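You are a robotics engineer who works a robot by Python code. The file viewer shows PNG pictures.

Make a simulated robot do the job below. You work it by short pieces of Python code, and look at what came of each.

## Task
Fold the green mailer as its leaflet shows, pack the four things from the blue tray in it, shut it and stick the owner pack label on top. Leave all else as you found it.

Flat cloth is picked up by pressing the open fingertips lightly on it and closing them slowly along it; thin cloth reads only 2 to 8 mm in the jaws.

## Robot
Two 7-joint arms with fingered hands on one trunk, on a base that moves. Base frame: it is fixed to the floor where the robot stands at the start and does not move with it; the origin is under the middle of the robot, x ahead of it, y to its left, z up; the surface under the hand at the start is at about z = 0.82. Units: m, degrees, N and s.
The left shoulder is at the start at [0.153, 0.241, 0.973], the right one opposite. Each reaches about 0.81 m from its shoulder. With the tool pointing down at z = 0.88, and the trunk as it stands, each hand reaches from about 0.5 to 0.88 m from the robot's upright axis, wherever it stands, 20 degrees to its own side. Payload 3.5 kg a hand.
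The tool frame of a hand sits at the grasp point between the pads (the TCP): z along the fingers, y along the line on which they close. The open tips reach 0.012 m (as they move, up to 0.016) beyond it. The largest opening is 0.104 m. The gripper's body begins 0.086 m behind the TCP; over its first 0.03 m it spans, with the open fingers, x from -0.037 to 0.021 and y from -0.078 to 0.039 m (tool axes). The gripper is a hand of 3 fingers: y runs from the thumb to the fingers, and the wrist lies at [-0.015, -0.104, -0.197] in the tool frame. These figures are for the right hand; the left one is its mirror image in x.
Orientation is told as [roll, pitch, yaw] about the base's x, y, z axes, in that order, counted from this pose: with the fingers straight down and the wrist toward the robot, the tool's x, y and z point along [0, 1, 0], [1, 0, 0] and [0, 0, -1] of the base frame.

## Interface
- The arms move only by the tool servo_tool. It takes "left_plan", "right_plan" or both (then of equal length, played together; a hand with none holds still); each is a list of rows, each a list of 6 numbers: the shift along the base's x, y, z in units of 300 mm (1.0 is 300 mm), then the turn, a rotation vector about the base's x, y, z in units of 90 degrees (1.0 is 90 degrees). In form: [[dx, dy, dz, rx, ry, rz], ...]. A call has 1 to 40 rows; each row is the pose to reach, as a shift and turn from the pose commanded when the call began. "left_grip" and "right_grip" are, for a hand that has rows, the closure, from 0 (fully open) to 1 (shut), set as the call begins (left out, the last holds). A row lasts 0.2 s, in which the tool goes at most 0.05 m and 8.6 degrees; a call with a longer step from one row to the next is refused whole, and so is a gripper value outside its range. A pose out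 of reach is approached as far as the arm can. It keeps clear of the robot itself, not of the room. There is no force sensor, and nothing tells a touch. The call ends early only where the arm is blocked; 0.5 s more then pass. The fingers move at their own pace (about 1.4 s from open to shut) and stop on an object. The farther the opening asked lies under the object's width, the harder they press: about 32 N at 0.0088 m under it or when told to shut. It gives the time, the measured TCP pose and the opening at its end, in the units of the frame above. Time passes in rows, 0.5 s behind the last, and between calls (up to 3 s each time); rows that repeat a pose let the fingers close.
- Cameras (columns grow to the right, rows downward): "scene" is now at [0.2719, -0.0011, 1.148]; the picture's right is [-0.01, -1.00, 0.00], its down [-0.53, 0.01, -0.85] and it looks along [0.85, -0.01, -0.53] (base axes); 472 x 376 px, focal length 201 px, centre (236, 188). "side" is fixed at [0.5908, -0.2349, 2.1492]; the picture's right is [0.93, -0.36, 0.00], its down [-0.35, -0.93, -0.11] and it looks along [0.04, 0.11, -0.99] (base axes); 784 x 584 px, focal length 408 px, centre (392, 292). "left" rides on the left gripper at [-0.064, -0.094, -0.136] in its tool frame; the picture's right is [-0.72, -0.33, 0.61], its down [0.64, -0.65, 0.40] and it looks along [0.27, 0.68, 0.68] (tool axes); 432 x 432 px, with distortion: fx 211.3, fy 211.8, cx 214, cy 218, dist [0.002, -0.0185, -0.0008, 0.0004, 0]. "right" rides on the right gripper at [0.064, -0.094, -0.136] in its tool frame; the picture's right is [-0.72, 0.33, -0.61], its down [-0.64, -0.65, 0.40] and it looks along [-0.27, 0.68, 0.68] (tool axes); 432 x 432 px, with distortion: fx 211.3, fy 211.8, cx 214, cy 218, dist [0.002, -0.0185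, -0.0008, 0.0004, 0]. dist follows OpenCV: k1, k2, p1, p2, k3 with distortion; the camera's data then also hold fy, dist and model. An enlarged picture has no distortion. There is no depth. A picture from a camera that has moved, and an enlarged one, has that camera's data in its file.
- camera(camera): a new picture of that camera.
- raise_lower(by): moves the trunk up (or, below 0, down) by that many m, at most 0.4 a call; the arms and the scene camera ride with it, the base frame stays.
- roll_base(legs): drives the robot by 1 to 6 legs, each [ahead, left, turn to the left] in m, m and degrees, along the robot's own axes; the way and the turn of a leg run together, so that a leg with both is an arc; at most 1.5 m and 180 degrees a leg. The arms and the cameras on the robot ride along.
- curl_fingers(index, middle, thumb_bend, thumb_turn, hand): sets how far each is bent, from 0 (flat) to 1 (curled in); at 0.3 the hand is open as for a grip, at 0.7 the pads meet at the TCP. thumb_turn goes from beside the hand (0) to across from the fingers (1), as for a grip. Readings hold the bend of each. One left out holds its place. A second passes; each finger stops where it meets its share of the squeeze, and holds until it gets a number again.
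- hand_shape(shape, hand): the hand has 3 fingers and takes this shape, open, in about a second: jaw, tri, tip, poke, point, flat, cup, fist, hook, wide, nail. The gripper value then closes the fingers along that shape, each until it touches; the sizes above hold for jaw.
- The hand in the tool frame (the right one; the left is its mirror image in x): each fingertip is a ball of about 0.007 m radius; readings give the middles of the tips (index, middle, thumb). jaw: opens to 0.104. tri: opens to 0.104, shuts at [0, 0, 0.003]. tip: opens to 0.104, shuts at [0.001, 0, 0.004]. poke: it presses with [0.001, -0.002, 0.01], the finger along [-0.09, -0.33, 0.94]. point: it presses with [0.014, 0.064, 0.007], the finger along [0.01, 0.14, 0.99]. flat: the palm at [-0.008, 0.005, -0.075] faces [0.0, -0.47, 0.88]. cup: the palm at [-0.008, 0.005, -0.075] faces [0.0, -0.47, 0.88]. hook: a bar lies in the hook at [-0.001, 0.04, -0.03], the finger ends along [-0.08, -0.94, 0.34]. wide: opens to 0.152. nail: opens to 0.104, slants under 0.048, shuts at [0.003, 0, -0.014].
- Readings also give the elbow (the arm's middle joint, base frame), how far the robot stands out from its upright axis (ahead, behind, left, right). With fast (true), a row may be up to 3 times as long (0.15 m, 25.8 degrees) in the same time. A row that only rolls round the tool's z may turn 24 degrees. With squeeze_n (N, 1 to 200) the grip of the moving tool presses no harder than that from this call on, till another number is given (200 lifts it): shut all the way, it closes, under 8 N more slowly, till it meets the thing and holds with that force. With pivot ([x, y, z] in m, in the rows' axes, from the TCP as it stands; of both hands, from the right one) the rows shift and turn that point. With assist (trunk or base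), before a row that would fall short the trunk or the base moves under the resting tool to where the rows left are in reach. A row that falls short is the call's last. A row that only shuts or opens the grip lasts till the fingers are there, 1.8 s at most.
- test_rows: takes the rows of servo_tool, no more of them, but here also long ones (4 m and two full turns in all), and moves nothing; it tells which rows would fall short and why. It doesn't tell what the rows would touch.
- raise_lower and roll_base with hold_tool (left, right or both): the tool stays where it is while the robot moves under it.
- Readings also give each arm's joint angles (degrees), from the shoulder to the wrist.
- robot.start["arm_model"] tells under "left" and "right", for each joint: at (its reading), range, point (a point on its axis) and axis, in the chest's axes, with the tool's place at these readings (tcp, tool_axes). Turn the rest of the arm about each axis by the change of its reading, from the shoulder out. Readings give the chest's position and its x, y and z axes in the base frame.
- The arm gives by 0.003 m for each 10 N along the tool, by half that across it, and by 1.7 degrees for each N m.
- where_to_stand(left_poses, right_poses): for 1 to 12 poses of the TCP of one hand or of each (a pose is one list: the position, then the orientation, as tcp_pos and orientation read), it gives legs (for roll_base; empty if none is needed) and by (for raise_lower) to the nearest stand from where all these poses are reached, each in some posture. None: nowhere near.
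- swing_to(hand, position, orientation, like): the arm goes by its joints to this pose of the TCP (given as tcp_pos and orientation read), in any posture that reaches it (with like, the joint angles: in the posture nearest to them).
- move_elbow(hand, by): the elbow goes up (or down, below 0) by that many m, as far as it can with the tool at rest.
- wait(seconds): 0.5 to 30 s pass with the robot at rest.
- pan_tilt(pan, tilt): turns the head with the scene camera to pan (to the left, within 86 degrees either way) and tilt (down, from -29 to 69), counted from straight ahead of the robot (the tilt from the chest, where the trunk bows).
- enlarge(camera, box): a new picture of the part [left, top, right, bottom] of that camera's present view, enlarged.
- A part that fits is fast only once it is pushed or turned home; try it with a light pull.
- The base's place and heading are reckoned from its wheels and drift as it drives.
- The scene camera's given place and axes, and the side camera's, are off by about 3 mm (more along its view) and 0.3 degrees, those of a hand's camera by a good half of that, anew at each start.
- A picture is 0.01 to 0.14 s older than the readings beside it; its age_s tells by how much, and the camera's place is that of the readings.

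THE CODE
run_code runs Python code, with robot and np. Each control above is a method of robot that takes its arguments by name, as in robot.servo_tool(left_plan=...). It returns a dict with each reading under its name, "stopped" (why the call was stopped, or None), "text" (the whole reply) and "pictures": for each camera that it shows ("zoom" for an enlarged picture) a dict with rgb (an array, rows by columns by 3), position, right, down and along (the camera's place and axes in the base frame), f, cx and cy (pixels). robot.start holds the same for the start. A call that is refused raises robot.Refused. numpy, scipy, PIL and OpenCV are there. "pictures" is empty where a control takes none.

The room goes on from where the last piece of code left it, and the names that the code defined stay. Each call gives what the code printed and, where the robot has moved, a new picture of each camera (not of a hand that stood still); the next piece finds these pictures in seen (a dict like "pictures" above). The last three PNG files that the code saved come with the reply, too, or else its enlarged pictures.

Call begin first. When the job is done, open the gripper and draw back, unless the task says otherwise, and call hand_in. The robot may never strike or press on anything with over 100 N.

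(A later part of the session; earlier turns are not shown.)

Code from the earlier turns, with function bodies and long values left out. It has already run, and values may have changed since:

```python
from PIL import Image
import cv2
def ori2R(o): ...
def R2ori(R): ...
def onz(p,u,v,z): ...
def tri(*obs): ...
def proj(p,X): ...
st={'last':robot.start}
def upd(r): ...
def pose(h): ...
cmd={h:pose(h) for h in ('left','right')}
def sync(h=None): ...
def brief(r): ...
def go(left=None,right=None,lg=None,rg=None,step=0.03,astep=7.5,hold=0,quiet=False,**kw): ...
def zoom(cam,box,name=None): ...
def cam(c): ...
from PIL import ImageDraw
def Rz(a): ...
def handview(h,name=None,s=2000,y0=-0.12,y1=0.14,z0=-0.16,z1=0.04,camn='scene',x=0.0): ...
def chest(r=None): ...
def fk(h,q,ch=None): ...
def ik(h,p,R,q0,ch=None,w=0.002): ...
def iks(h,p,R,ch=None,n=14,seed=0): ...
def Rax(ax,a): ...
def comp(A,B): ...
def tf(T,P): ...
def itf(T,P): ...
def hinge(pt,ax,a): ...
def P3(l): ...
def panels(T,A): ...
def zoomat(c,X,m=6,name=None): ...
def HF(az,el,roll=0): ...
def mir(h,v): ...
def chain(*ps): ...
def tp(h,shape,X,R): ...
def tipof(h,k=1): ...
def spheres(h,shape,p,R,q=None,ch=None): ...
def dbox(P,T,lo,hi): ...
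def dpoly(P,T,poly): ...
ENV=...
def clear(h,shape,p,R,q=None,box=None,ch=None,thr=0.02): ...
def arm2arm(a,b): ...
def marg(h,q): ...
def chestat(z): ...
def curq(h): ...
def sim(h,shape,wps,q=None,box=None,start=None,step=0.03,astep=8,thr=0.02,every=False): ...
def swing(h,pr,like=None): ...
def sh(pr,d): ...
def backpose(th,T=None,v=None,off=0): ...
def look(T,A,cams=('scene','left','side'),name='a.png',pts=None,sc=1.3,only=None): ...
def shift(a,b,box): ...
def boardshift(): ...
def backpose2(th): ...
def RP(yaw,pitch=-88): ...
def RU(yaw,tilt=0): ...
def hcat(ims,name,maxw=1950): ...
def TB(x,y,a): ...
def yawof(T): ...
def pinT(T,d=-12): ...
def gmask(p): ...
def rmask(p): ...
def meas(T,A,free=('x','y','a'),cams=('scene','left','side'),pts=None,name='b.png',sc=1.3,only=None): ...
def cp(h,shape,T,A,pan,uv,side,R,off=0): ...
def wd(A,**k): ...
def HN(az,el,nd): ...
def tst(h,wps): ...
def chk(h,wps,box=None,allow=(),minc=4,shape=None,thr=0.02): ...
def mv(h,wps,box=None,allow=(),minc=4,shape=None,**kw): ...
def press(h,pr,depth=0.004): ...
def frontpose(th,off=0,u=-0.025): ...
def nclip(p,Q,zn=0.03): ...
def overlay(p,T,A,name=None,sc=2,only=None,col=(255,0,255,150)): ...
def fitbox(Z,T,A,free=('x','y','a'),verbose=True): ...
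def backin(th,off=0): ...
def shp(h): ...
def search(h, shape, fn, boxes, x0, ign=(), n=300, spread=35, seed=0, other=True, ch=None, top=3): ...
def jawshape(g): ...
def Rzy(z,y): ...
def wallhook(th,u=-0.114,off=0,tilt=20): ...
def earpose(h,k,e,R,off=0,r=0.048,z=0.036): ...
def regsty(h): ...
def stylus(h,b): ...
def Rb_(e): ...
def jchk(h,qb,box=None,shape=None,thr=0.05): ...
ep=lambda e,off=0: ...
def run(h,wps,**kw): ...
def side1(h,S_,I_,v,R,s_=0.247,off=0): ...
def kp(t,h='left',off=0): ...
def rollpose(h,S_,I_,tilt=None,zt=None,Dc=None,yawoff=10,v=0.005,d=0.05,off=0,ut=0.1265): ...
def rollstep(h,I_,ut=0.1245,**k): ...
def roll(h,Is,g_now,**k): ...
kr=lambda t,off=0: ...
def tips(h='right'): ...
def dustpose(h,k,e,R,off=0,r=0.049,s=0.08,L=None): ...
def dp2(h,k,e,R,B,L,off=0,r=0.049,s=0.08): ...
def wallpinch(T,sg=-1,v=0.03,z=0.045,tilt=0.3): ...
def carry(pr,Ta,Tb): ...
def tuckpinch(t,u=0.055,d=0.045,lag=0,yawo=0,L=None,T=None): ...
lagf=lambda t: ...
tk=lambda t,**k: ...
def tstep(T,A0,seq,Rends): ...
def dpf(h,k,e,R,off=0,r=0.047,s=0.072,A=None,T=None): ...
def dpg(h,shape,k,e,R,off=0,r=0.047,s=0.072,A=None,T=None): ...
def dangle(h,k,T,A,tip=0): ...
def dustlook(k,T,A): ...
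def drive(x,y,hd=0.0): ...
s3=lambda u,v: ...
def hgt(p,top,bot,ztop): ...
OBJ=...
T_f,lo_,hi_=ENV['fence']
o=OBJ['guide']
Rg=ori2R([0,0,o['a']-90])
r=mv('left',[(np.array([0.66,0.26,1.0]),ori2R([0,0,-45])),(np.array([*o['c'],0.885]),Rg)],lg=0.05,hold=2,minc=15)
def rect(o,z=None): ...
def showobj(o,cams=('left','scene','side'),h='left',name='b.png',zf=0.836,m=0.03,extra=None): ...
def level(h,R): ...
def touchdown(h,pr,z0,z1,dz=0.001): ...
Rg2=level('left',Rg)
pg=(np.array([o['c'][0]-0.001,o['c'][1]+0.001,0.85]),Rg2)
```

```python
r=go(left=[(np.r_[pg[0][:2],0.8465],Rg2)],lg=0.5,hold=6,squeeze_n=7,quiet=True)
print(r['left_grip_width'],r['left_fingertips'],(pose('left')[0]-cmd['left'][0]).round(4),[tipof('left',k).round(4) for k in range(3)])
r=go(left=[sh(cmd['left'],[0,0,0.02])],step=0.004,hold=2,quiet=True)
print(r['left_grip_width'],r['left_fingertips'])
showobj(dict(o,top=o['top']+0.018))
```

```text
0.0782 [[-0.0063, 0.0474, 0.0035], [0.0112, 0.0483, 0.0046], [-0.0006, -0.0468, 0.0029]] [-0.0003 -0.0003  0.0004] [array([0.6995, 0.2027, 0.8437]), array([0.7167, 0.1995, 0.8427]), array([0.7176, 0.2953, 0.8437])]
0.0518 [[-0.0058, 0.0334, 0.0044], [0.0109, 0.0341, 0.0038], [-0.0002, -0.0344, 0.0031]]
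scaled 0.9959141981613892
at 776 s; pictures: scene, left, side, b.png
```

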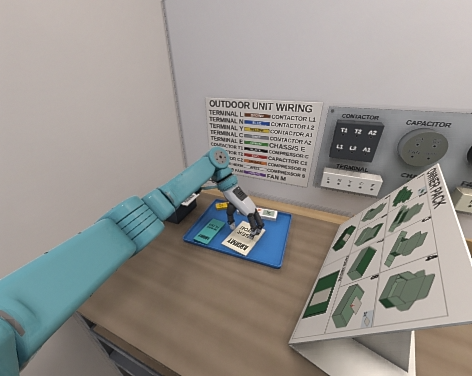

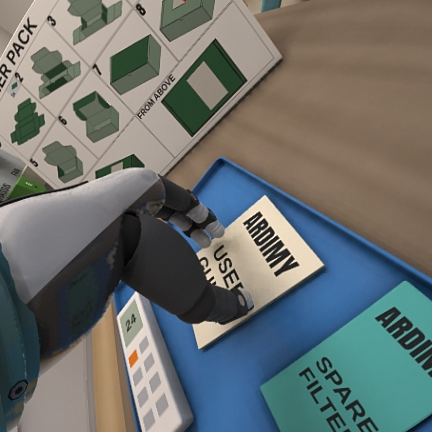

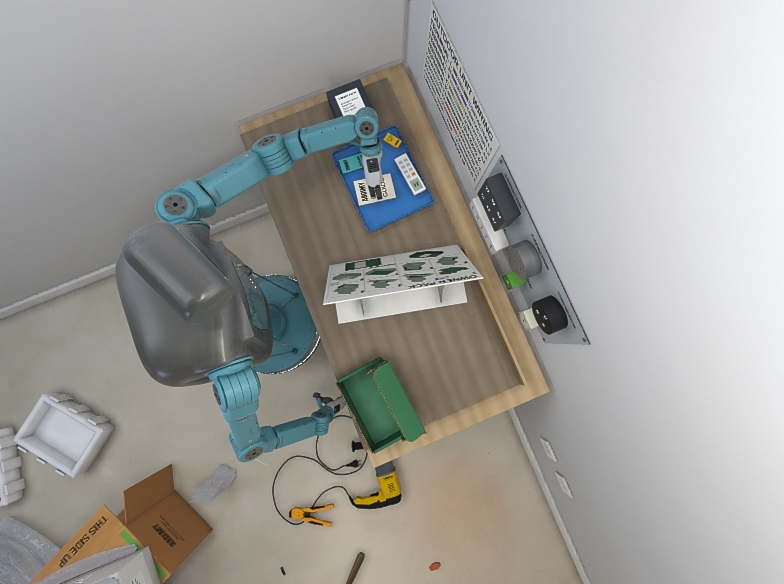

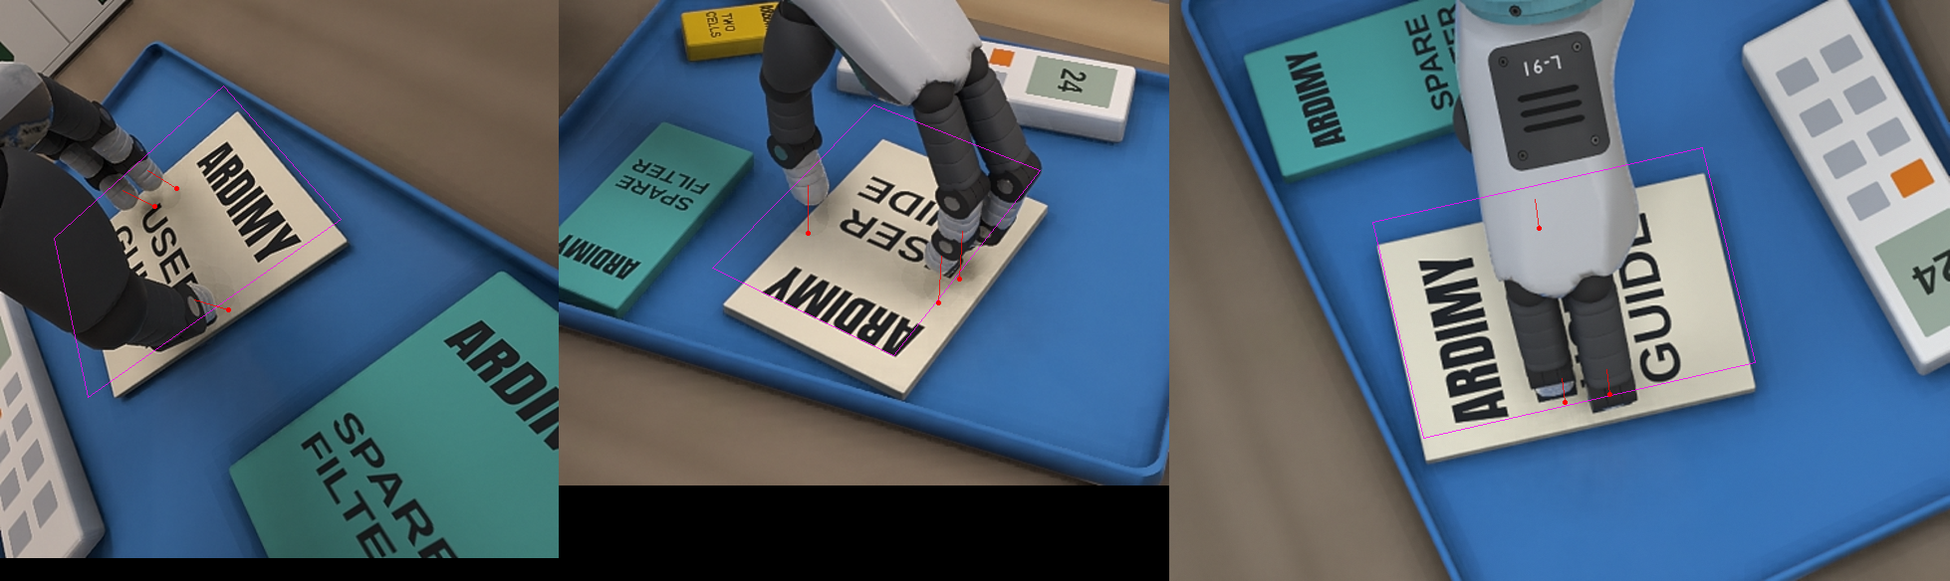

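```python
z=zoomat('left',np.array([[0.657,0.30,0.836],[0.68,0.30,0.845],[0.657,0.28,0.845],[0.65,0.31,0.836]]),m=8,name='a.png'); Zg=z
r=mv('left',[(np.array([0.62,0.22,0.95]),ori2R([0,0,-70]))],lg=0.3,minc=10)
print(r['left_elbow'],r['stands out'])
```

```text
left clear {} arms 365 reach True
[0.4023, 0.4671, 1.0103] [0.575, 0.24, 0.512, 0.508]
at 777 s; pictures: scene, left, side, a.png
```

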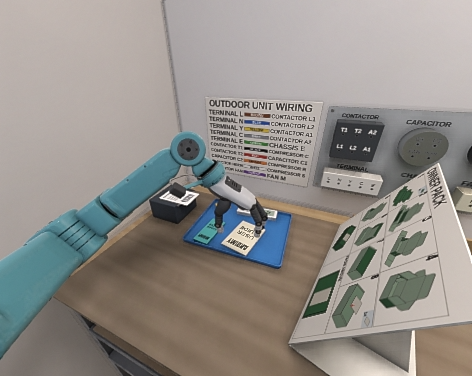

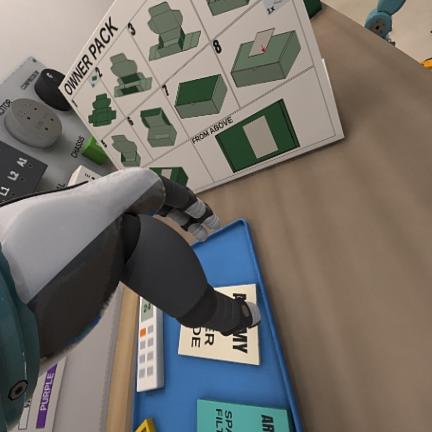

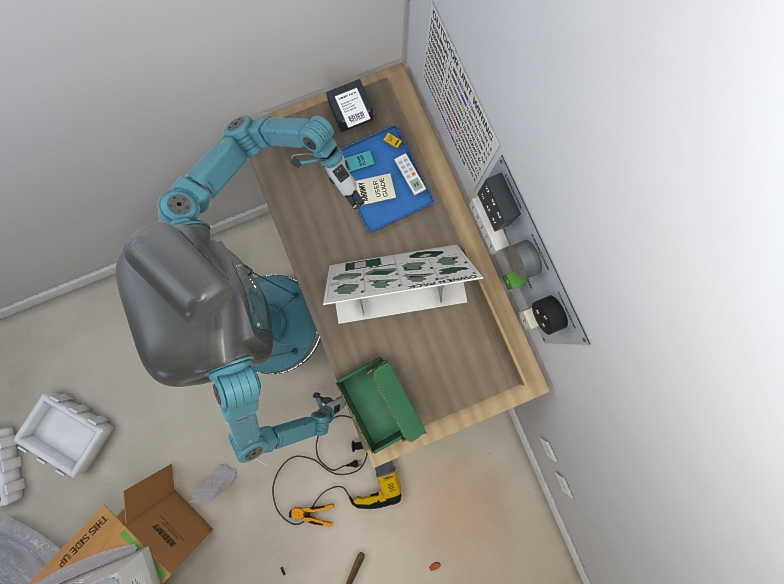

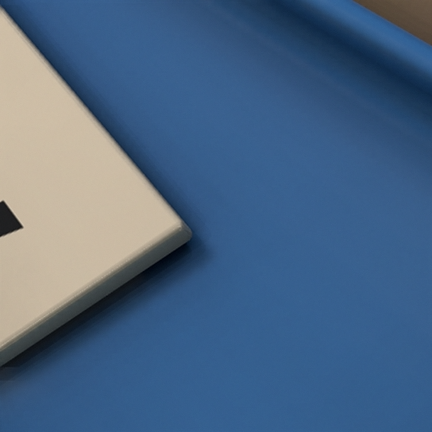

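```python
c=cam('scene'); print(c['position'])
P_=np.array([0.56,0.17,1.06]); d=P_-c['position']; d/=np.linalg.norm(d)
z_=np.array([0,0,-1.]); z_-=d*(d@z_); z_/=np.linalg.norm(z_); Rv=np.stack([d,np.cross(z_,d),z_],1); print(R2ori(Rv))
q,e=ik('left',P_,Rv,curq('left')); print(q.round(0),e,fk('left',q)[2][3])
r=mv('left',[(P_,Rv)],minc=20)
ims=[]
r=upd(robot.hand_shape(shape='nail',hand='left'))
kw=dict(s=3000,y0=-0.1,y1=0.1,z0=-0.08,z1=0.02)
for g in (0.0,0.12,0.3,0.55,0.75,1.0):
    r=go(left=[cmd['left']],lg=g,hold=3,quiet=True,squeeze_n=10)
    print(g,r['left_grip_width'],r['left_fingertips'],r['left_bend'])
    ims.append(handview('left','nail %.2f'%g,**kw))
Image.fromarray(np.concatenate([np.concatenate(ims[:3],1),np.concatenate(ims[3:],1)],0)).save('b.png')
```

```text
[0.284  0.0698 1.2819]
[-37.0792   0.     -70.0469]
[  86.   33.  -38.   83.  115. -103.    1.] 0.0006093150976513066 [0.4466 0.4204 1.0458]
left clear {} arms 365 reach True
0.0 0.0979 [[-0.0005, 0.058, 0.0026], [0.009, -0.0045, -0.0472], [-0.0002, -0.0598, 0.0019]] [0.31, 0.93, 0.3, 0.97]
Traceback (most recent call last):
  File "code154", line 12, in <module>
    ims.append(handview('left','nail %.2f'%g,**kw))
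               ~~~~~~~~^^^^^^^^^^^^^^^^^^^^^^^^^^^
  File "code13", line 10, in handview
    im=Image.fromarray(rect(zz,f(y0,z0),f(y1,z0),f(y0,z1),int((y1-y0)*s),int((z1-z0)*s)))
                       ~~~~^^^^^^^^^^^^^^^^^^^^^^^^^^^^^^^^^^^^^^^^^^^^^^^^^^^^^^^^^^^^^
TypeError: rect() takes from 1 to 2 positional arguments but 6 were given
at 783 s; pictures: scene, left, side, 1307_zoom.png
```

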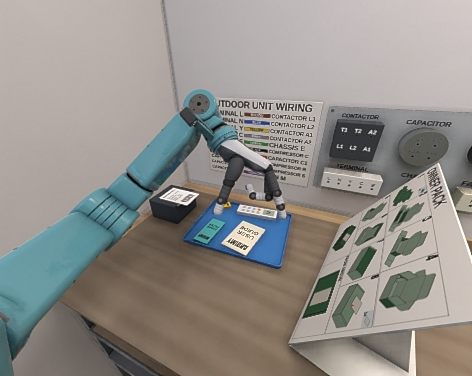

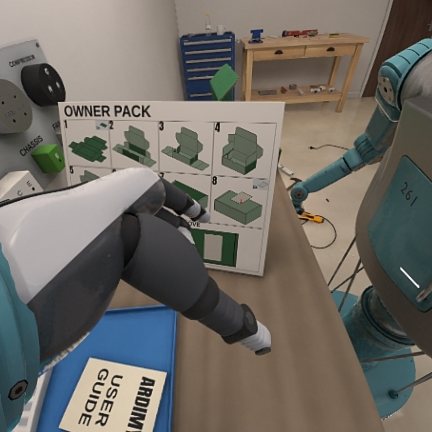

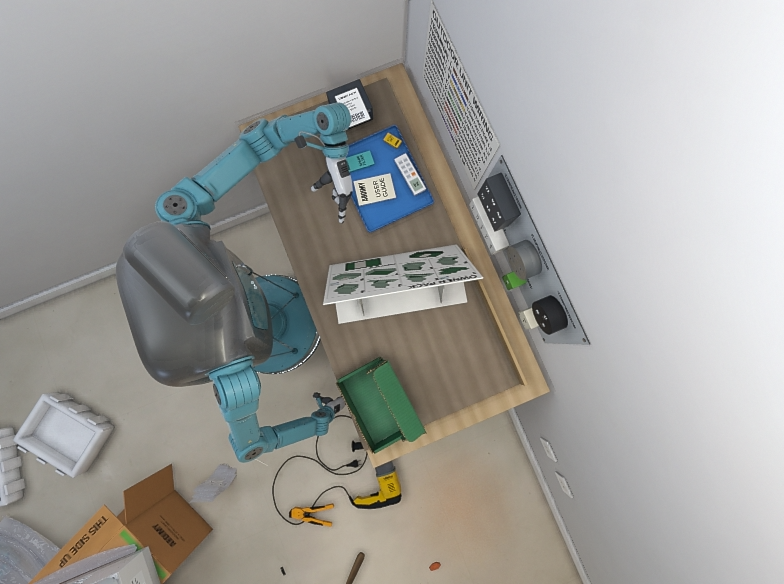

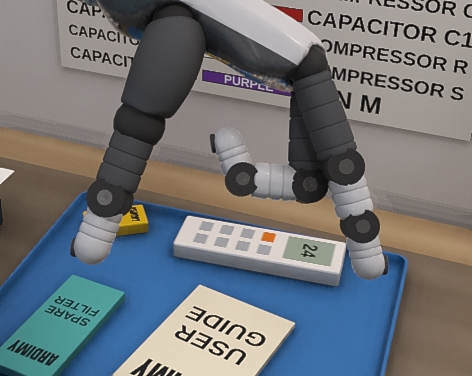

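```python
def handview(h,name=None,s=3000,y0=-0.1,y1=0.1,z0=-0.08,z1=0.02,camn='scene',x=0.0):
    p,R=pose(h); c=cam(camn)
    f=lambda y,z:p+R@np.array([x,y,z])
    m=proj(c,np.array([f(y0,z0),f(y1,z0),f(y0,z1),f(y1,z1)])); H,W=c['rgb'].shape[:2]
    zz=zoom(camn,[max(0,m[:,0].min()),max(0,m[:,1].min()),min(W,m[:,0].max()),min(H,m[:,1].max())])
    yy,zz_=np.meshgrid(y0+np.arange(int((y1-y0)*s))/s,z0+np.arange(int((z1-z0)*s))/s)
    X=np.stack([np.full_like(yy,x),yy,zz_],-1)@R.T+p; mm=proj(zz,X).astype(np.float32)
    im=Image.fromarray(cv2.remap(np.asarray(zz['rgb']).astype(np.uint8),mm[...,0],mm[...,1],cv2.INTER_CUBIC))
    d=ImageDraw.Draw(im,'RGBA')
    for y in np.arange(y0,y1,0.02): d.line([(y-y0)*s,0,(y-y0)*s,im.size[1]],fill=(255,0,0,50)); d.text(((y-y0)*s,0),'%d'%round(y*1000),fill=(255,0,0,255))
    for z in np.arange(z0,z1,0.02): d.line([0,(z-z0)*s,im.size[0],(z-z0)*s],fill=(255,0,0,50)); d.text((0,(z-z0)*s),'%d'%round(z*1000),fill=(255,0,0,255))
    for t in st['last'][h+'_fingertips']:
        a,b=(t[1]-y0)*s,(t[2]-z0)*s; d.ellipse([a-0.007*s,b-0.007*s,a+0.007*s,b+0.007*s],outline=(0,255,0,200))
    if name: d.text((60,20),name,fill=(0,0,255,255))
    return np.array(im)
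ims=[]
for g in (0.12,0.3,0.45,0.55,0.75,1.0):
    r=go(left=[cmd['left']],lg=g,hold=3,quiet=True,squeeze_n=10)
    print(g,r['left_grip_width'],r['left_fingertips'],r['left_bend'])
    ims.append(handview('left','nail %.2f'%g))
Image.fromarray(np.concatenate([np.concatenate(ims[:3],1),np.concatenate(ims[3:],1)],0)).save('b.png')
```

```text
0.12 0.0921 [[0.0, 0.0438, 0.0058], [0.009, -0.0044, -0.0489], [0.0002, -0.046, 0.0055]] [0.4, 0.94, 0.35, 0.98]
0.3 0.0729 [[0.0006, 0.0435, 0.0041], [0.0097, -0.0042, -0.0472], [-0.0002, -0.0437, 0.0031]] [0.42, 0.93, 0.42, 1.0]
0.45 0.0569 [[-0.0002, 0.0369, -0.0073], [0.0097, -0.0042, -0.0472], [-0.0001, -0.0362, -0.0086]] [0.52, 0.93, 0.38, 1.0]
0.55 0.0473 [[-0.0009, 0.0313, -0.0136], [0.0097, -0.0042, -0.0472], [-0.0006, -0.0312, -0.0139]] [0.61, 0.93, 0.39, 1.0]
0.75 0.0259 [[-0.0029, 0.02, -0.0125], [0.0097, -0.0042, -0.0472], [-0.0017, -0.0206, -0.015]] [0.71, 0.93, 0.5, 1.0]
1.0 0.0 [[-0.0096, 0.0021, -0.0136], [0.0093, -0.0041, -0.0519], [-0.0021, -0.0069, -0.016]] [0.77, 0.96, 0.5, 1.0]
at 795 s; pictures: scene, left, side, b.png
```

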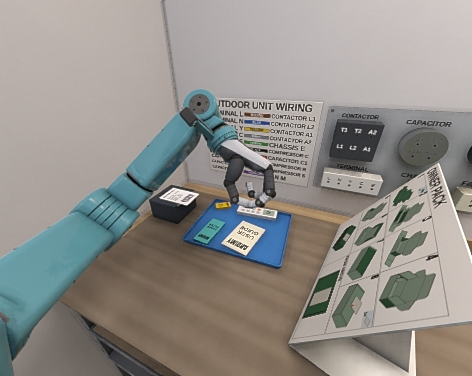

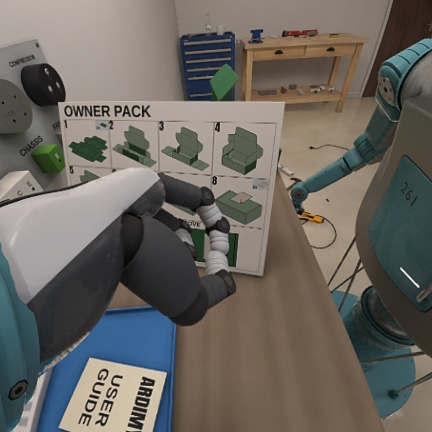

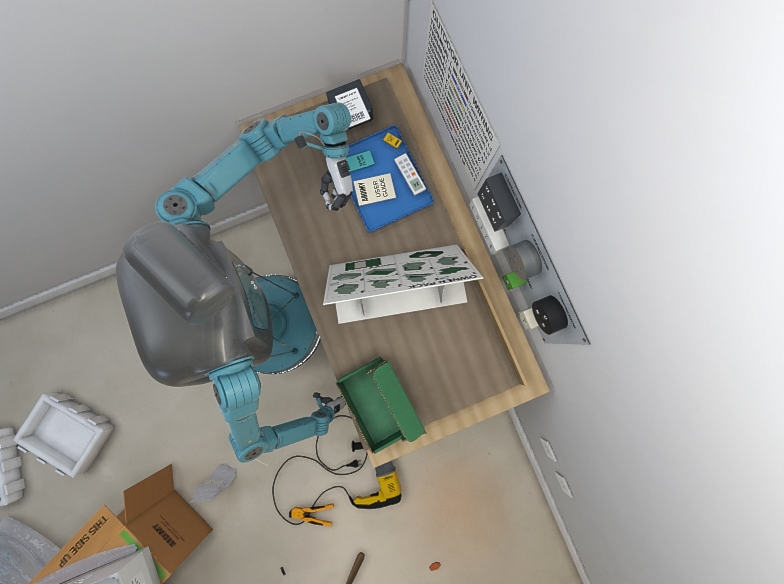

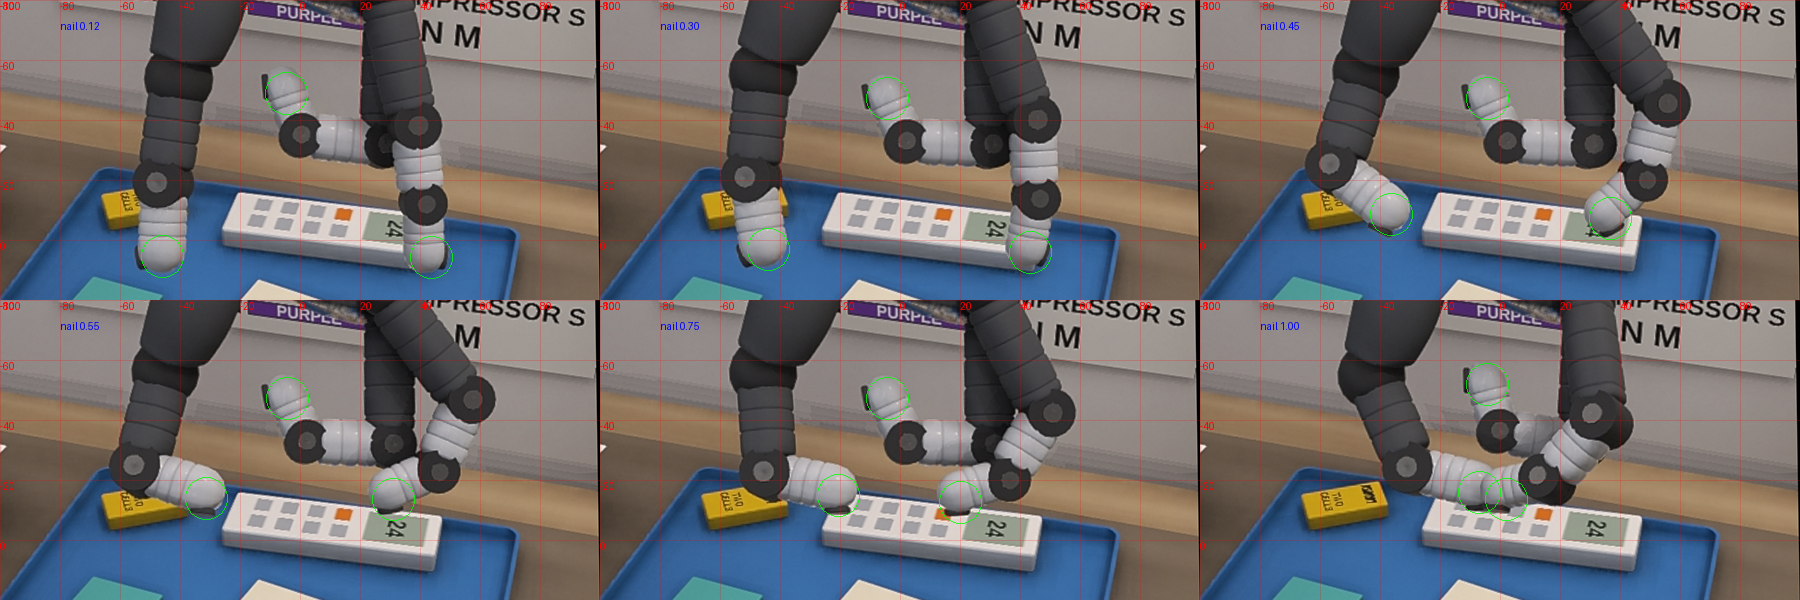

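```python
Image.fromarray(np.asarray(Zg['rgb']).astype(np.uint8)[180:380,0:260]).resize((1300,1000),Image.BICUBIC).save('a.png')
for zt in (0.839,0.841):
    X=onz(Zg,100,279,zt); X2=onz(Zg,20,333,zt)
    e=(X2-X)/np.linalg.norm(X2-X)
    for t in (0.002,0.003,0.004,0.005):
        a,b=proj(Zg,np.array([X-[0,0,t],X2-[0,0,t]])); print(zt,t,'bottom edge row at col 100:',a[1]+(100-a[0])*(b[1]-a[1])/(b[0]-a[0]))
print(np.asarray(Zg['rgb'])[272:312,100].astype(int).tolist())
```

```text
0.839 0.002 bottom edge row at col 100: 286.9232325437356
0.839 0.003 bottom edge row at col 100: 290.83642508442364
0.839 0.004 bottom edge row at col 100: 294.7099428265084
0.839 0.005 bottom edge row at col 100: 298.54438610471954
0.841 0.002 bottom edge row at col 100: 287.0235570165812
0.841 0.003 bottom edge row at col 100: 290.9853726028997
0.841 0.004 bottom edge row at col 100: 294.90651858949855
0.841 0.005 bottom edge row at col 100: 298.7876180127453
[[202, 187, 164], [197, 183, 161], [189, 175, 154], [182, 169, 149], [175, 163, 144], [167, 156, 137], [163, 152, 135], [153, 144, 128], [133, 126, 112], [114, 108, 96], [103, 100, 89], [99, 98, 89], [87, 88, 83], [74, 79, 77], [67, 74, 74], [65, 73, 74], [62, 69, 72], [60, 68, 71], [61, 69, 72], [60, 69, 70], [60, 67, 69], [59, 66, 68], [57, 65, 66], [55, 62, 64], [52, 60, 61], [50, 58, 59], [53, 60, 63], [40, 46, 50], [15, 19, 24], [12, 16, 21], [15, 20, 25], [16, 21, 26], [16, 21, 28], [17, 24, 31], [15, 22, 30], [16, 24, 32], [16, 25, 34], [15, 24, 34], [15, 25, 36], [14, 24, 37]]
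at 795 s; pictures: a.png
```

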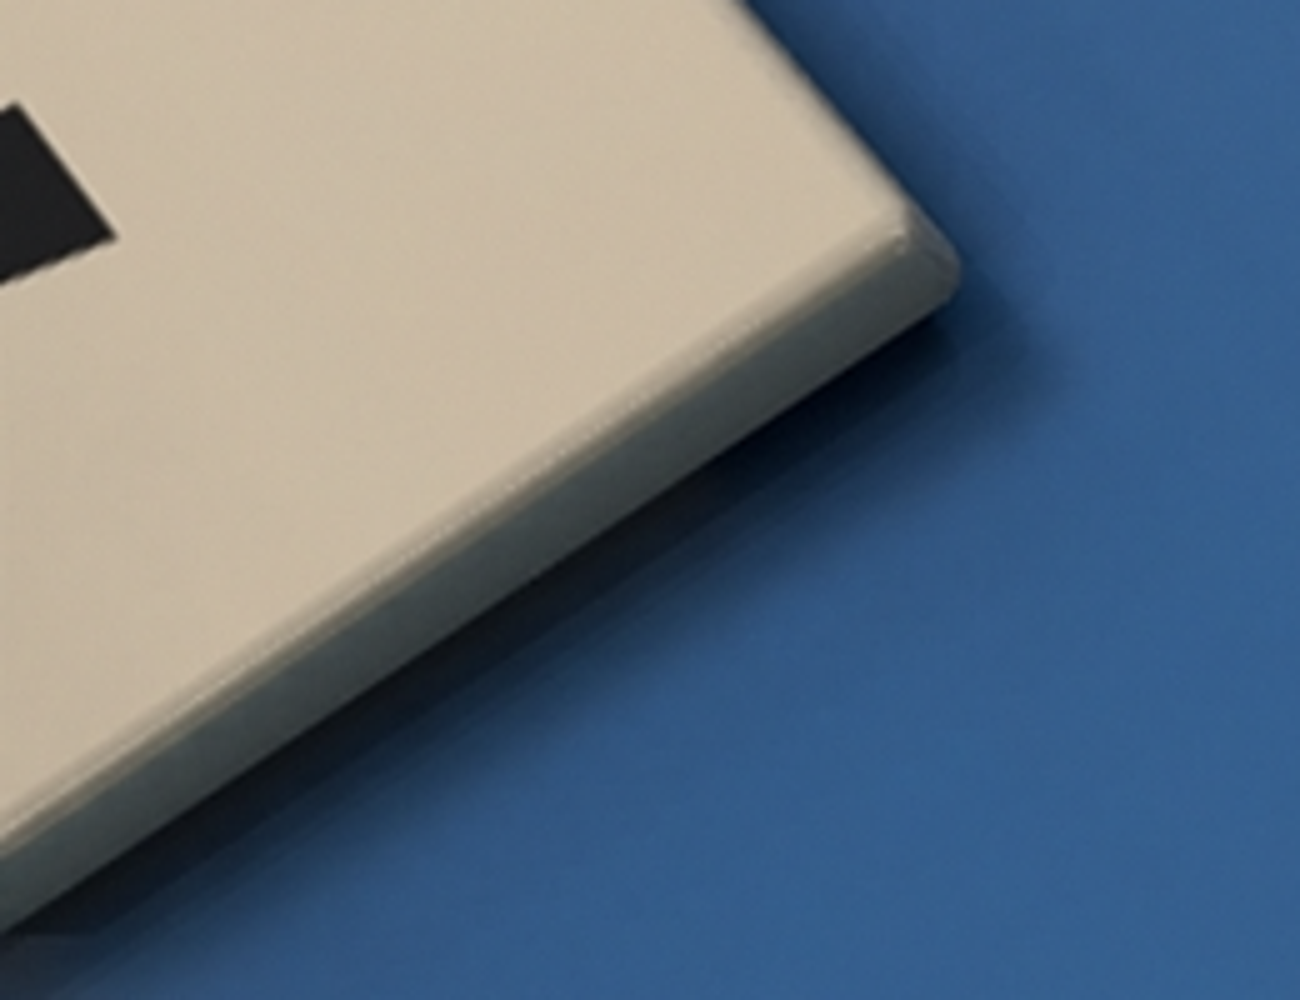

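```python
r=upd(robot.hand_shape(shape='jaw',hand='left')); sync('left')
r=mv('left',[(np.array([0.66,0.24,0.97]),ori2R([0,0,-85])),(np.array([*o['c'],0.885]),Rg2)],lg=0.06,hold=1,minc=15,squeeze_n=10)
Zs_=zoomat('side',rect(dict(o,L=0.2,W=0.15)))
pg=(np.array([o['c'][0]-0.001,o['c'][1]+0.001,0.85]),Rg2)
r=go(left=[(np.r_[pg[0][:2],0.850],Rg2)],step=0.012,quiet=True)
r=go(left=[(np.r_[pg[0][:2],0.8435],Rg2)],step=0.002,hold=1,quiet=True)
def rep(h='left'):
    r=st['last']; print('w %.4f'%r[h+'_grip_width'],'err',(pose(h)[0]-cmd[h][0]).round(4),'tips',[tipof(h,k).round(4).tolist() for k in range(3)],r[h+'_bend'])
rep()
def thumbview(h='left',k=2,m=0.022):
    t=tipof(h,k); return zoomat(h,np.array([t+[a,b,c] for a in (-m,m) for b in (-m,m) for c in (-0.008,0.012)]),m=0)
v1=thumbview()
for g in (0.17,0.22,0.27):
    r=go(left=[cmd['left']],lg=g,hold=3,squeeze_n=12,quiet=True); rep()
v2=thumbview(); v3=thumbview(k=0)
t=(tipof('left',0)+tipof('left',2))/2
v4=zoomat('scene',np.array([t+[0,a,c] for a in (-0.065,0.065) for c in (-0.012,0.02)]),m=0)
hcat([Image.fromarray(np.asarray(v['rgb']).astype(np.uint8)) for v in (v1,v2,v3,v4)],'b.png')
```

```text
left clear {} arms 365 reach True
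left err [-0.0008  0.0029  0.0005] 0.1
left err [-0.0001 -0.0001  0.0026] 0.3
w 0.0944 err [-0.0001 -0.0001  0.0026] tips [[0.6994, 0.1941, 0.8427], [0.7156, 0.1924, 0.8424], [0.7193, 0.3055, 0.8428]] [0.32, 0.32, 0.34, 0.98]
left err [ 0.0002 -0.0003  0.0039] 0.2
w 0.0852 err [ 0.0002 -0.0003  0.0039] tips [[0.7004, 0.2012, 0.845], [0.7166, 0.198, 0.8437], [0.7189, 0.2955, 0.844]] [0.38, 0.37, 0.38, 0.99]
left err [ 0.0001 -0.0003  0.0036] 0.2
w 0.0802 err [ 0.0001 -0.0003  0.0036] tips [[0.7008, 0.2033, 0.8431], [0.7172, 0.1985, 0.8433], [0.7188, 0.2955, 0.8438]] [0.39, 0.38, 0.4, 0.99]
left err [ 0.0001 -0.0006  0.0039] 0.2
w 0.0795 err [ 0.0001 -0.0006  0.0039] tips [[0.7007, 0.203, 0.8436], [0.7172, 0.1999, 0.8438], [0.7186, 0.2948, 0.8437]] [0.39, 0.38, 0.4, 0.99]
at 806 s; pictures: scene, left, side, b.png
```

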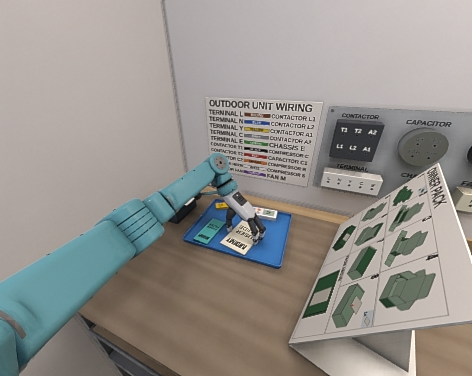

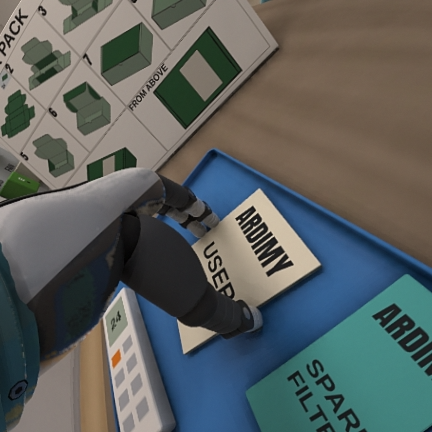

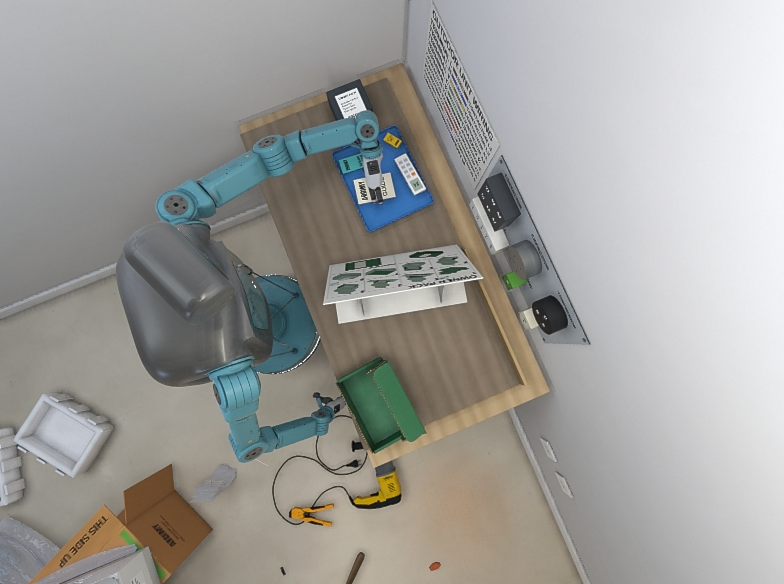

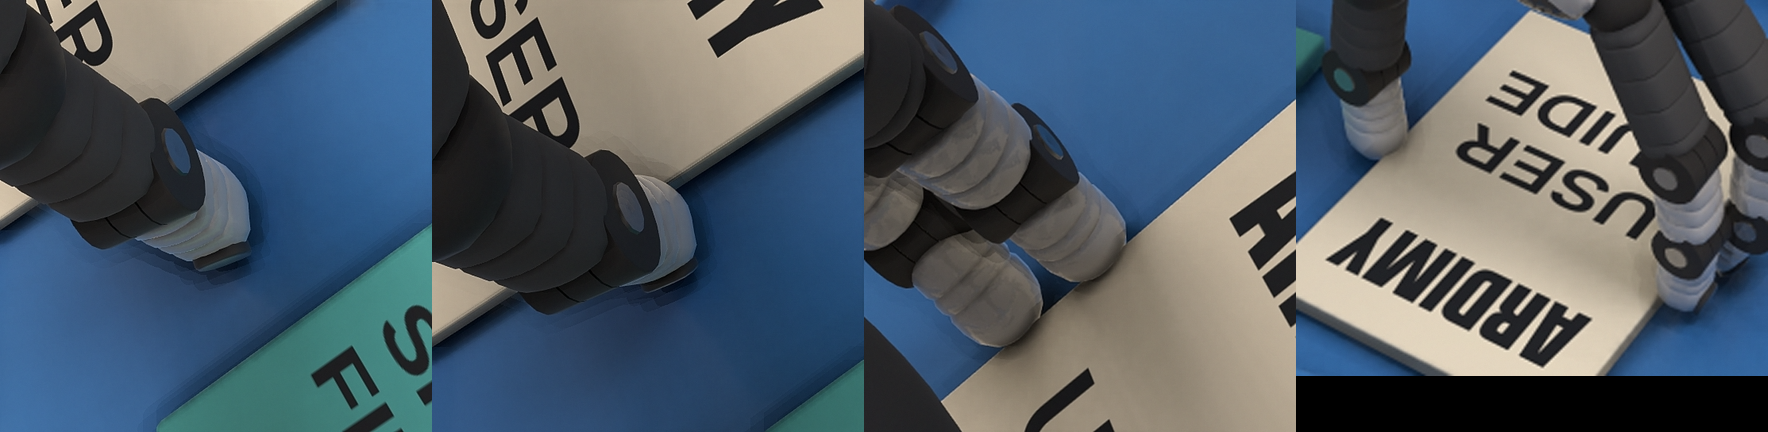

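```python
ims=[]
for z in (0.846,0.848,0.850,0.853,0.858):
    r=go(left=[(np.r_[pg[0][:2],z],Rg2)],step=0.002,quiet=True); rep()
    if z>=0.848: ims.append(Image.fromarray(np.asarray(zoom('left',[170,170,350,370])['rgb']).astype(np.uint8)))
hcat(ims,'b.png')
```

```text
w 0.0800 err [ 0.     -0.0004  0.0019] tips [[0.7007, 0.2032, 0.844], [0.7171, 0.2001, 0.8442], [0.7184, 0.2951, 0.8443]] [0.39, 0.38, 0.4, 0.99]
w 0.0783 err [0.0002 0.0006 0.0023] tips [[0.7014, 0.2062, 0.8462], [0.717, 0.2014, 0.8473], [0.7179, 0.2934, 0.8471]] [0.42, 0.39, 0.4, 0.99]
left err [-0.002  -0.0008  0.0019] 0.2
w 0.0686 err [-0.002  -0.0008  0.0019] tips [[0.6997, 0.2096, 0.8485], [0.7155, 0.2035, 0.8484], [0.7153, 0.2862, 0.8485]] [0.44, 0.42, 0.44, 1.0]
w 0.0737 err [-0.0008  0.0005  0.0012] tips [[0.6994, 0.2066, 0.8507], [0.717, 0.2048, 0.851], [0.7185, 0.294, 0.8508]] [0.41, 0.41, 0.42, 0.99]
w 0.0759 err [-0.0016 -0.0013  0.0006] tips [[0.6988, 0.2046, 0.8553], [0.7162, 0.203, 0.8554], [0.7185, 0.2928, 0.8552]] [0.41, 0.41, 0.4, 0.99]
at 810 s; pictures: scene, left, side, b.png
```

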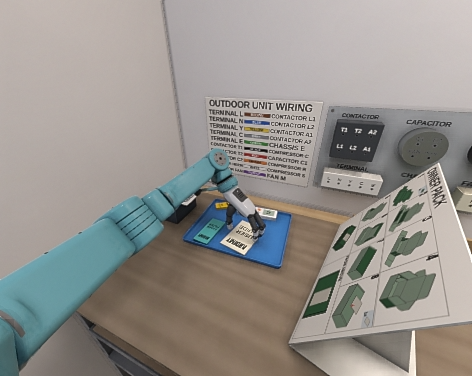

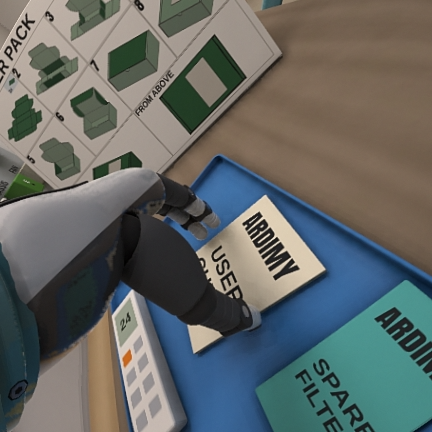

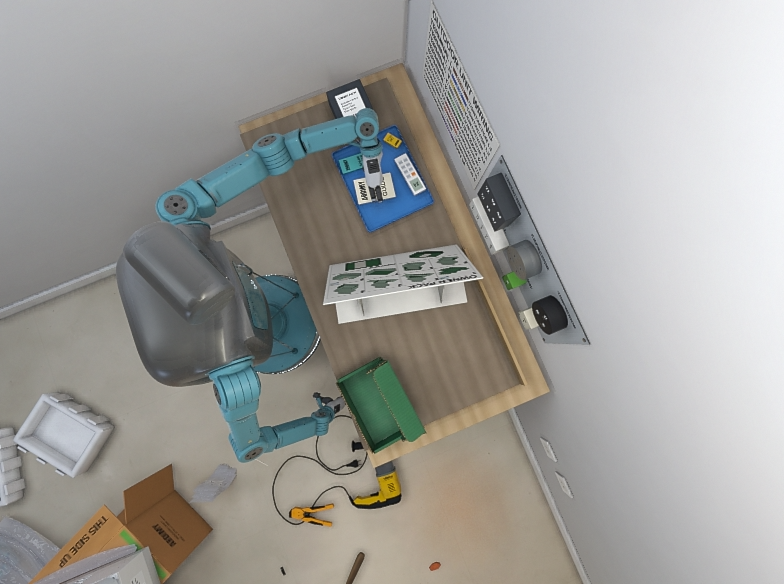

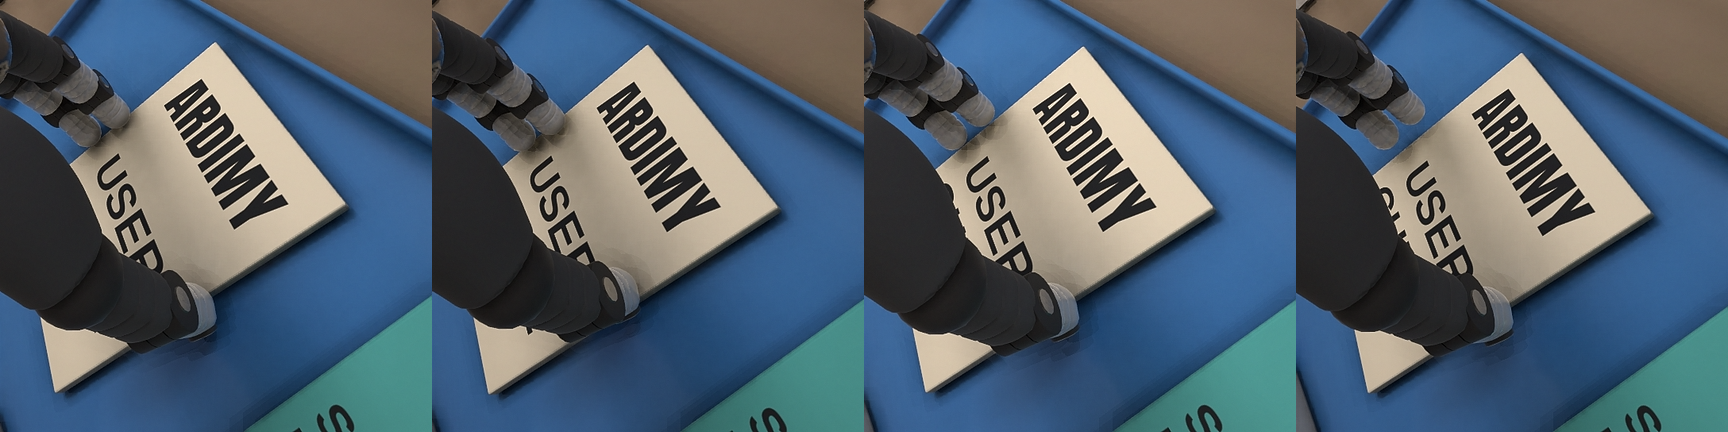

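```python
r=go(left=[(np.r_[pg[0][:2],0.858],Rg2)],lg=0.08,hold=2,quiet=True)
r=go(left=[(np.r_[pg[0][:2],0.8455],Rg2)],step=0.004,hold=1,quiet=True); rep()
r=go(left=[cmd['left']],lg=0.3,hold=7,squeeze_n=3,quiet=True); rep()
ims=[]
for z in (0.848,0.852,0.858):
    r=go(left=[(np.r_[pg[0][:2],z],Rg2)],step=0.003,quiet=True); rep()
    ims.append(Image.fromarray(np.asarray(zoom('left',[170,170,350,370])['rgb']).astype(np.uint8)))
hcat(ims,'b.png')
```

```text
w 0.0944 err [-0.0005  0.0001  0.0016] tips [[0.6981, 0.1967, 0.8443], [0.7158, 0.1925, 0.8432], [0.7194, 0.3052, 0.844]] [0.34, 0.33, 0.33, 0.97]
w 0.0762 err [-0.0005 -0.0001  0.0017] tips [[0.6995, 0.2025, 0.8446], [0.7172, 0.1997, 0.8436], [0.7178, 0.2961, 0.8432]] [0.4, 0.39, 0.41, 0.98]
left err [-0.0019 -0.0003  0.0023] 0.1
w 0.0740 err [-0.0019 -0.0003  0.0023] tips [[0.6993, 0.2073, 0.8467], [0.7154, 0.2022, 0.8467], [0.7164, 0.2928, 0.8475]] [0.42, 0.41, 0.42, 0.99]
w 0.0699 err [ 0.     -0.0001  0.0014] tips [[0.7012, 0.2076, 0.8498], [0.7172, 0.2049, 0.8494], [0.7176, 0.2913, 0.8494]] [0.43, 0.42, 0.43, 0.99]
w 0.0735 err [-0.0018 -0.0005  0.0014] tips [[0.6994, 0.2072, 0.8558], [0.7154, 0.2045, 0.8554], [0.7166, 0.2935, 0.8547]] [0.42, 0.42, 0.41, 0.99]
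at 817 s; pictures: scene, side, b.png
```

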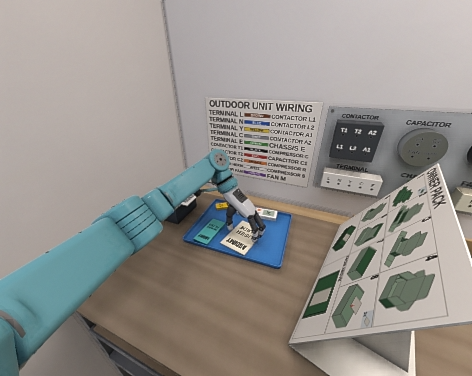

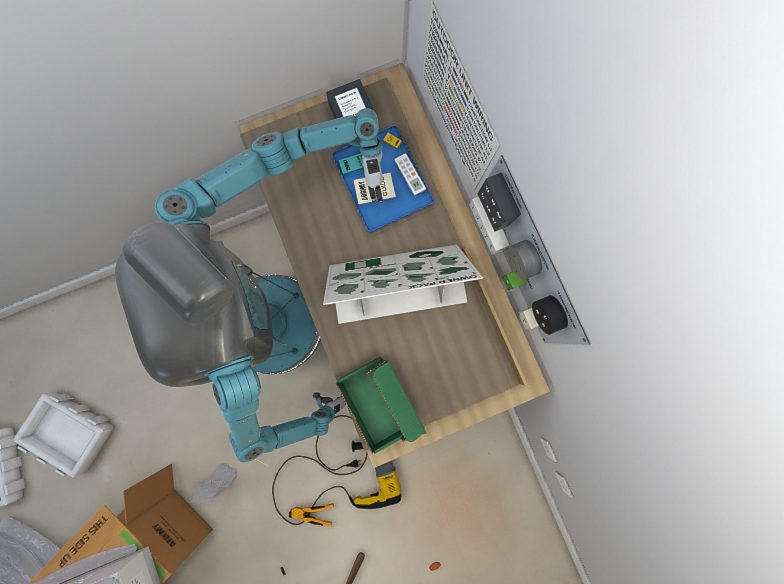

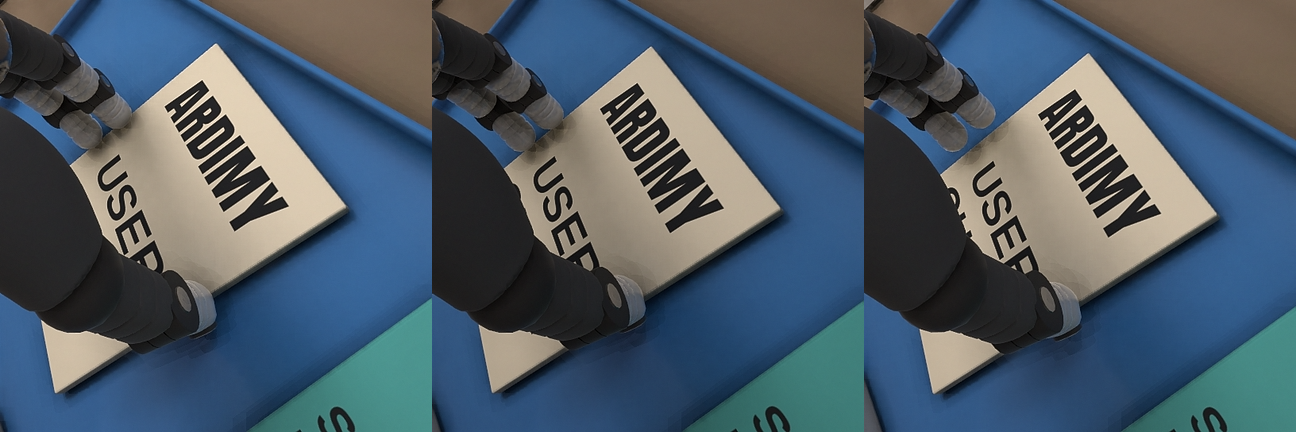

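```python
r=mv('left',[sh(cmd['left'],[0,0,0.05]),(np.array([0.62,0.21,1.0]),ori2R([-15,0,-80])),(P_,Rv)],allow=('board','table'))
r=upd(robot.hand_shape(shape='nail',hand='left'))
r=go(left=[cmd['left']],lg=0.5,hold=4,quiet=True,squeeze_n=5); print(r['left_fingertips'],r['left_bend'])
ims=[handview('left','nail .5')]
for b in (0.2,0.28):
    r=upd(robot.curl_fingers(index=b,middle=b,hand='left')); print(b,r['left_fingertips'],r['left_bend'],r['left_shape'])
    ims.append(handview('left','mix %.2f'%b))
Image.fromarray(np.concatenate(ims,1)).save('b.png')
```

```text
left clear {} arms 365 reach True
[[-0.0011, 0.0327, -0.0113], [0.0085, -0.0038, -0.0469], [-0.0001, -0.0343, -0.0116]] [0.56, 0.93, 0.38, 1.0]
0.2 [[-0.0033, 0.0296, -0.0073], [0.0097, -0.0013, -0.0409], [-0.0001, -0.0343, -0.0116]] [0.58, 0.89, 0.38, 1.0] fingers
0.28 [[-0.0058, 0.0241, -0.0038], [0.0098, 0.0016, -0.0343], [-0.0001, -0.0343, -0.0116]] [0.62, 0.85, 0.38, 1.0] fingers
at 826 s; pictures: scene, left, side, b.png
```

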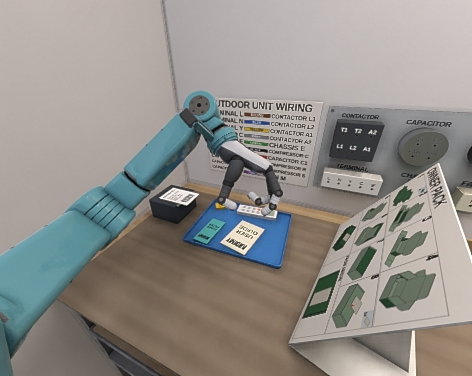

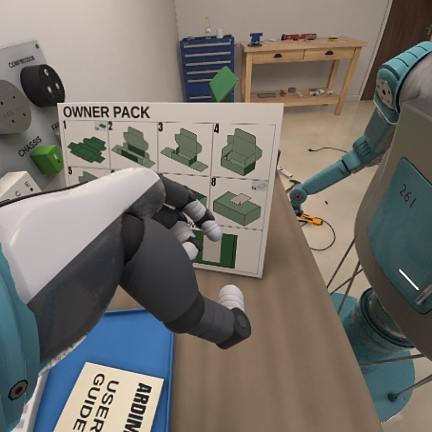

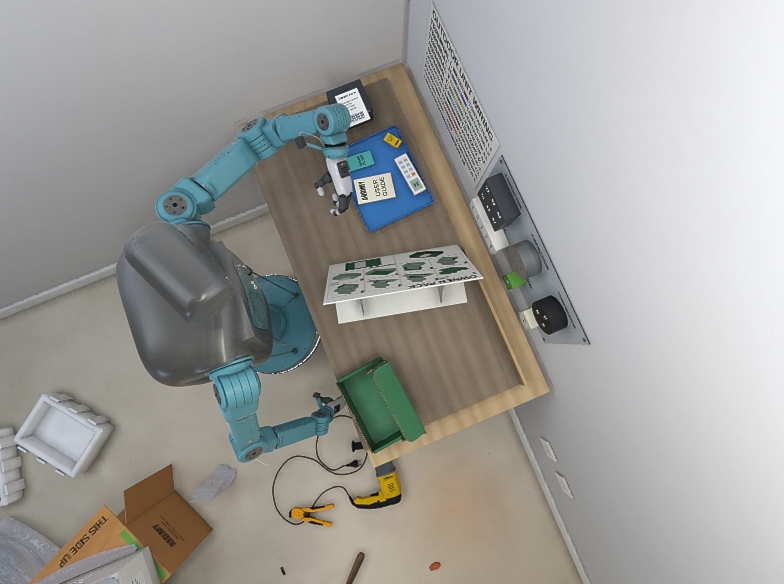

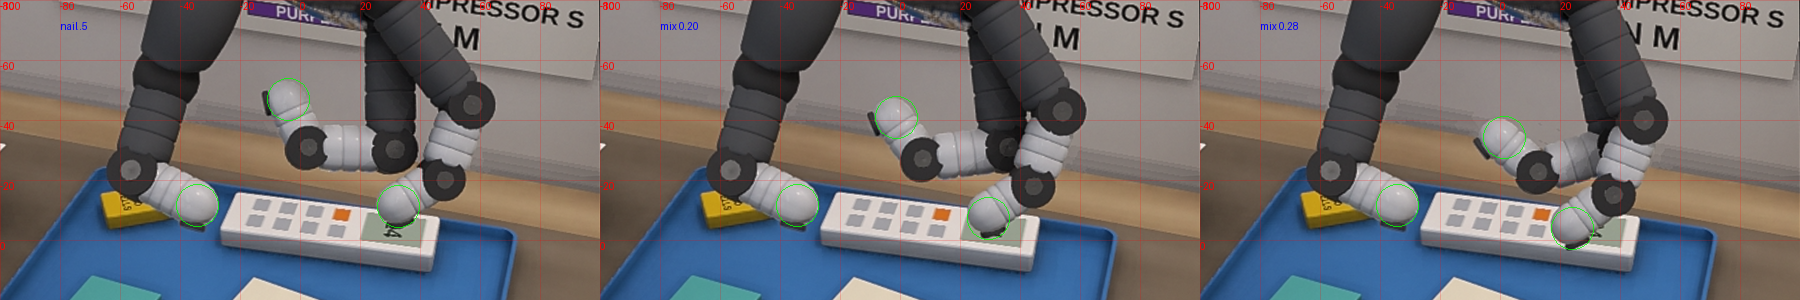

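```python
r=go(left=[cmd['left']],squeeze_n=20,quiet=True); print(r['left_fingertips'],r['left_bend'],r['left_shape'])
ims=[]
for i in range(6):
    r=upd(robot.curl_fingers(index=0.2,middle=0.2,hand='left')); print(r['left_fingertips'],r['left_bend'])
    if r['left_bend'][0]<0.22 and r['left_bend'][1]<0.22: break
ims.append(handview('left','mix'))
Image.fromarray(np.concatenate(ims,1)).save('b.png')
```

```text
[[-0.0061, 0.0294, -0.0003], [0.0105, 0.0112, -0.0198], [-0.0001, -0.0343, -0.0116]] [0.56, 0.76, 0.38, 1.0] fingers
[[-0.007, 0.0614, 0.0011], [0.0099, 0.0434, -0.0044], [-0.0001, -0.0343, -0.0116]] [0.31, 0.44, 0.38, 1.0]
[[-0.0081, 0.071, -0.0033], [0.0104, 0.065, 0.001], [-0.0001, -0.0343, -0.0116]] [0.21, 0.27, 0.38, 1.0]
[[-0.0081, 0.071, -0.0033], [0.011, 0.0761, 0.0012], [-0.0001, -0.0343, -0.0116]] [0.21, 0.2, 0.38, 1.0]
at 830 s; pictures: scene, left, side, b.png
```

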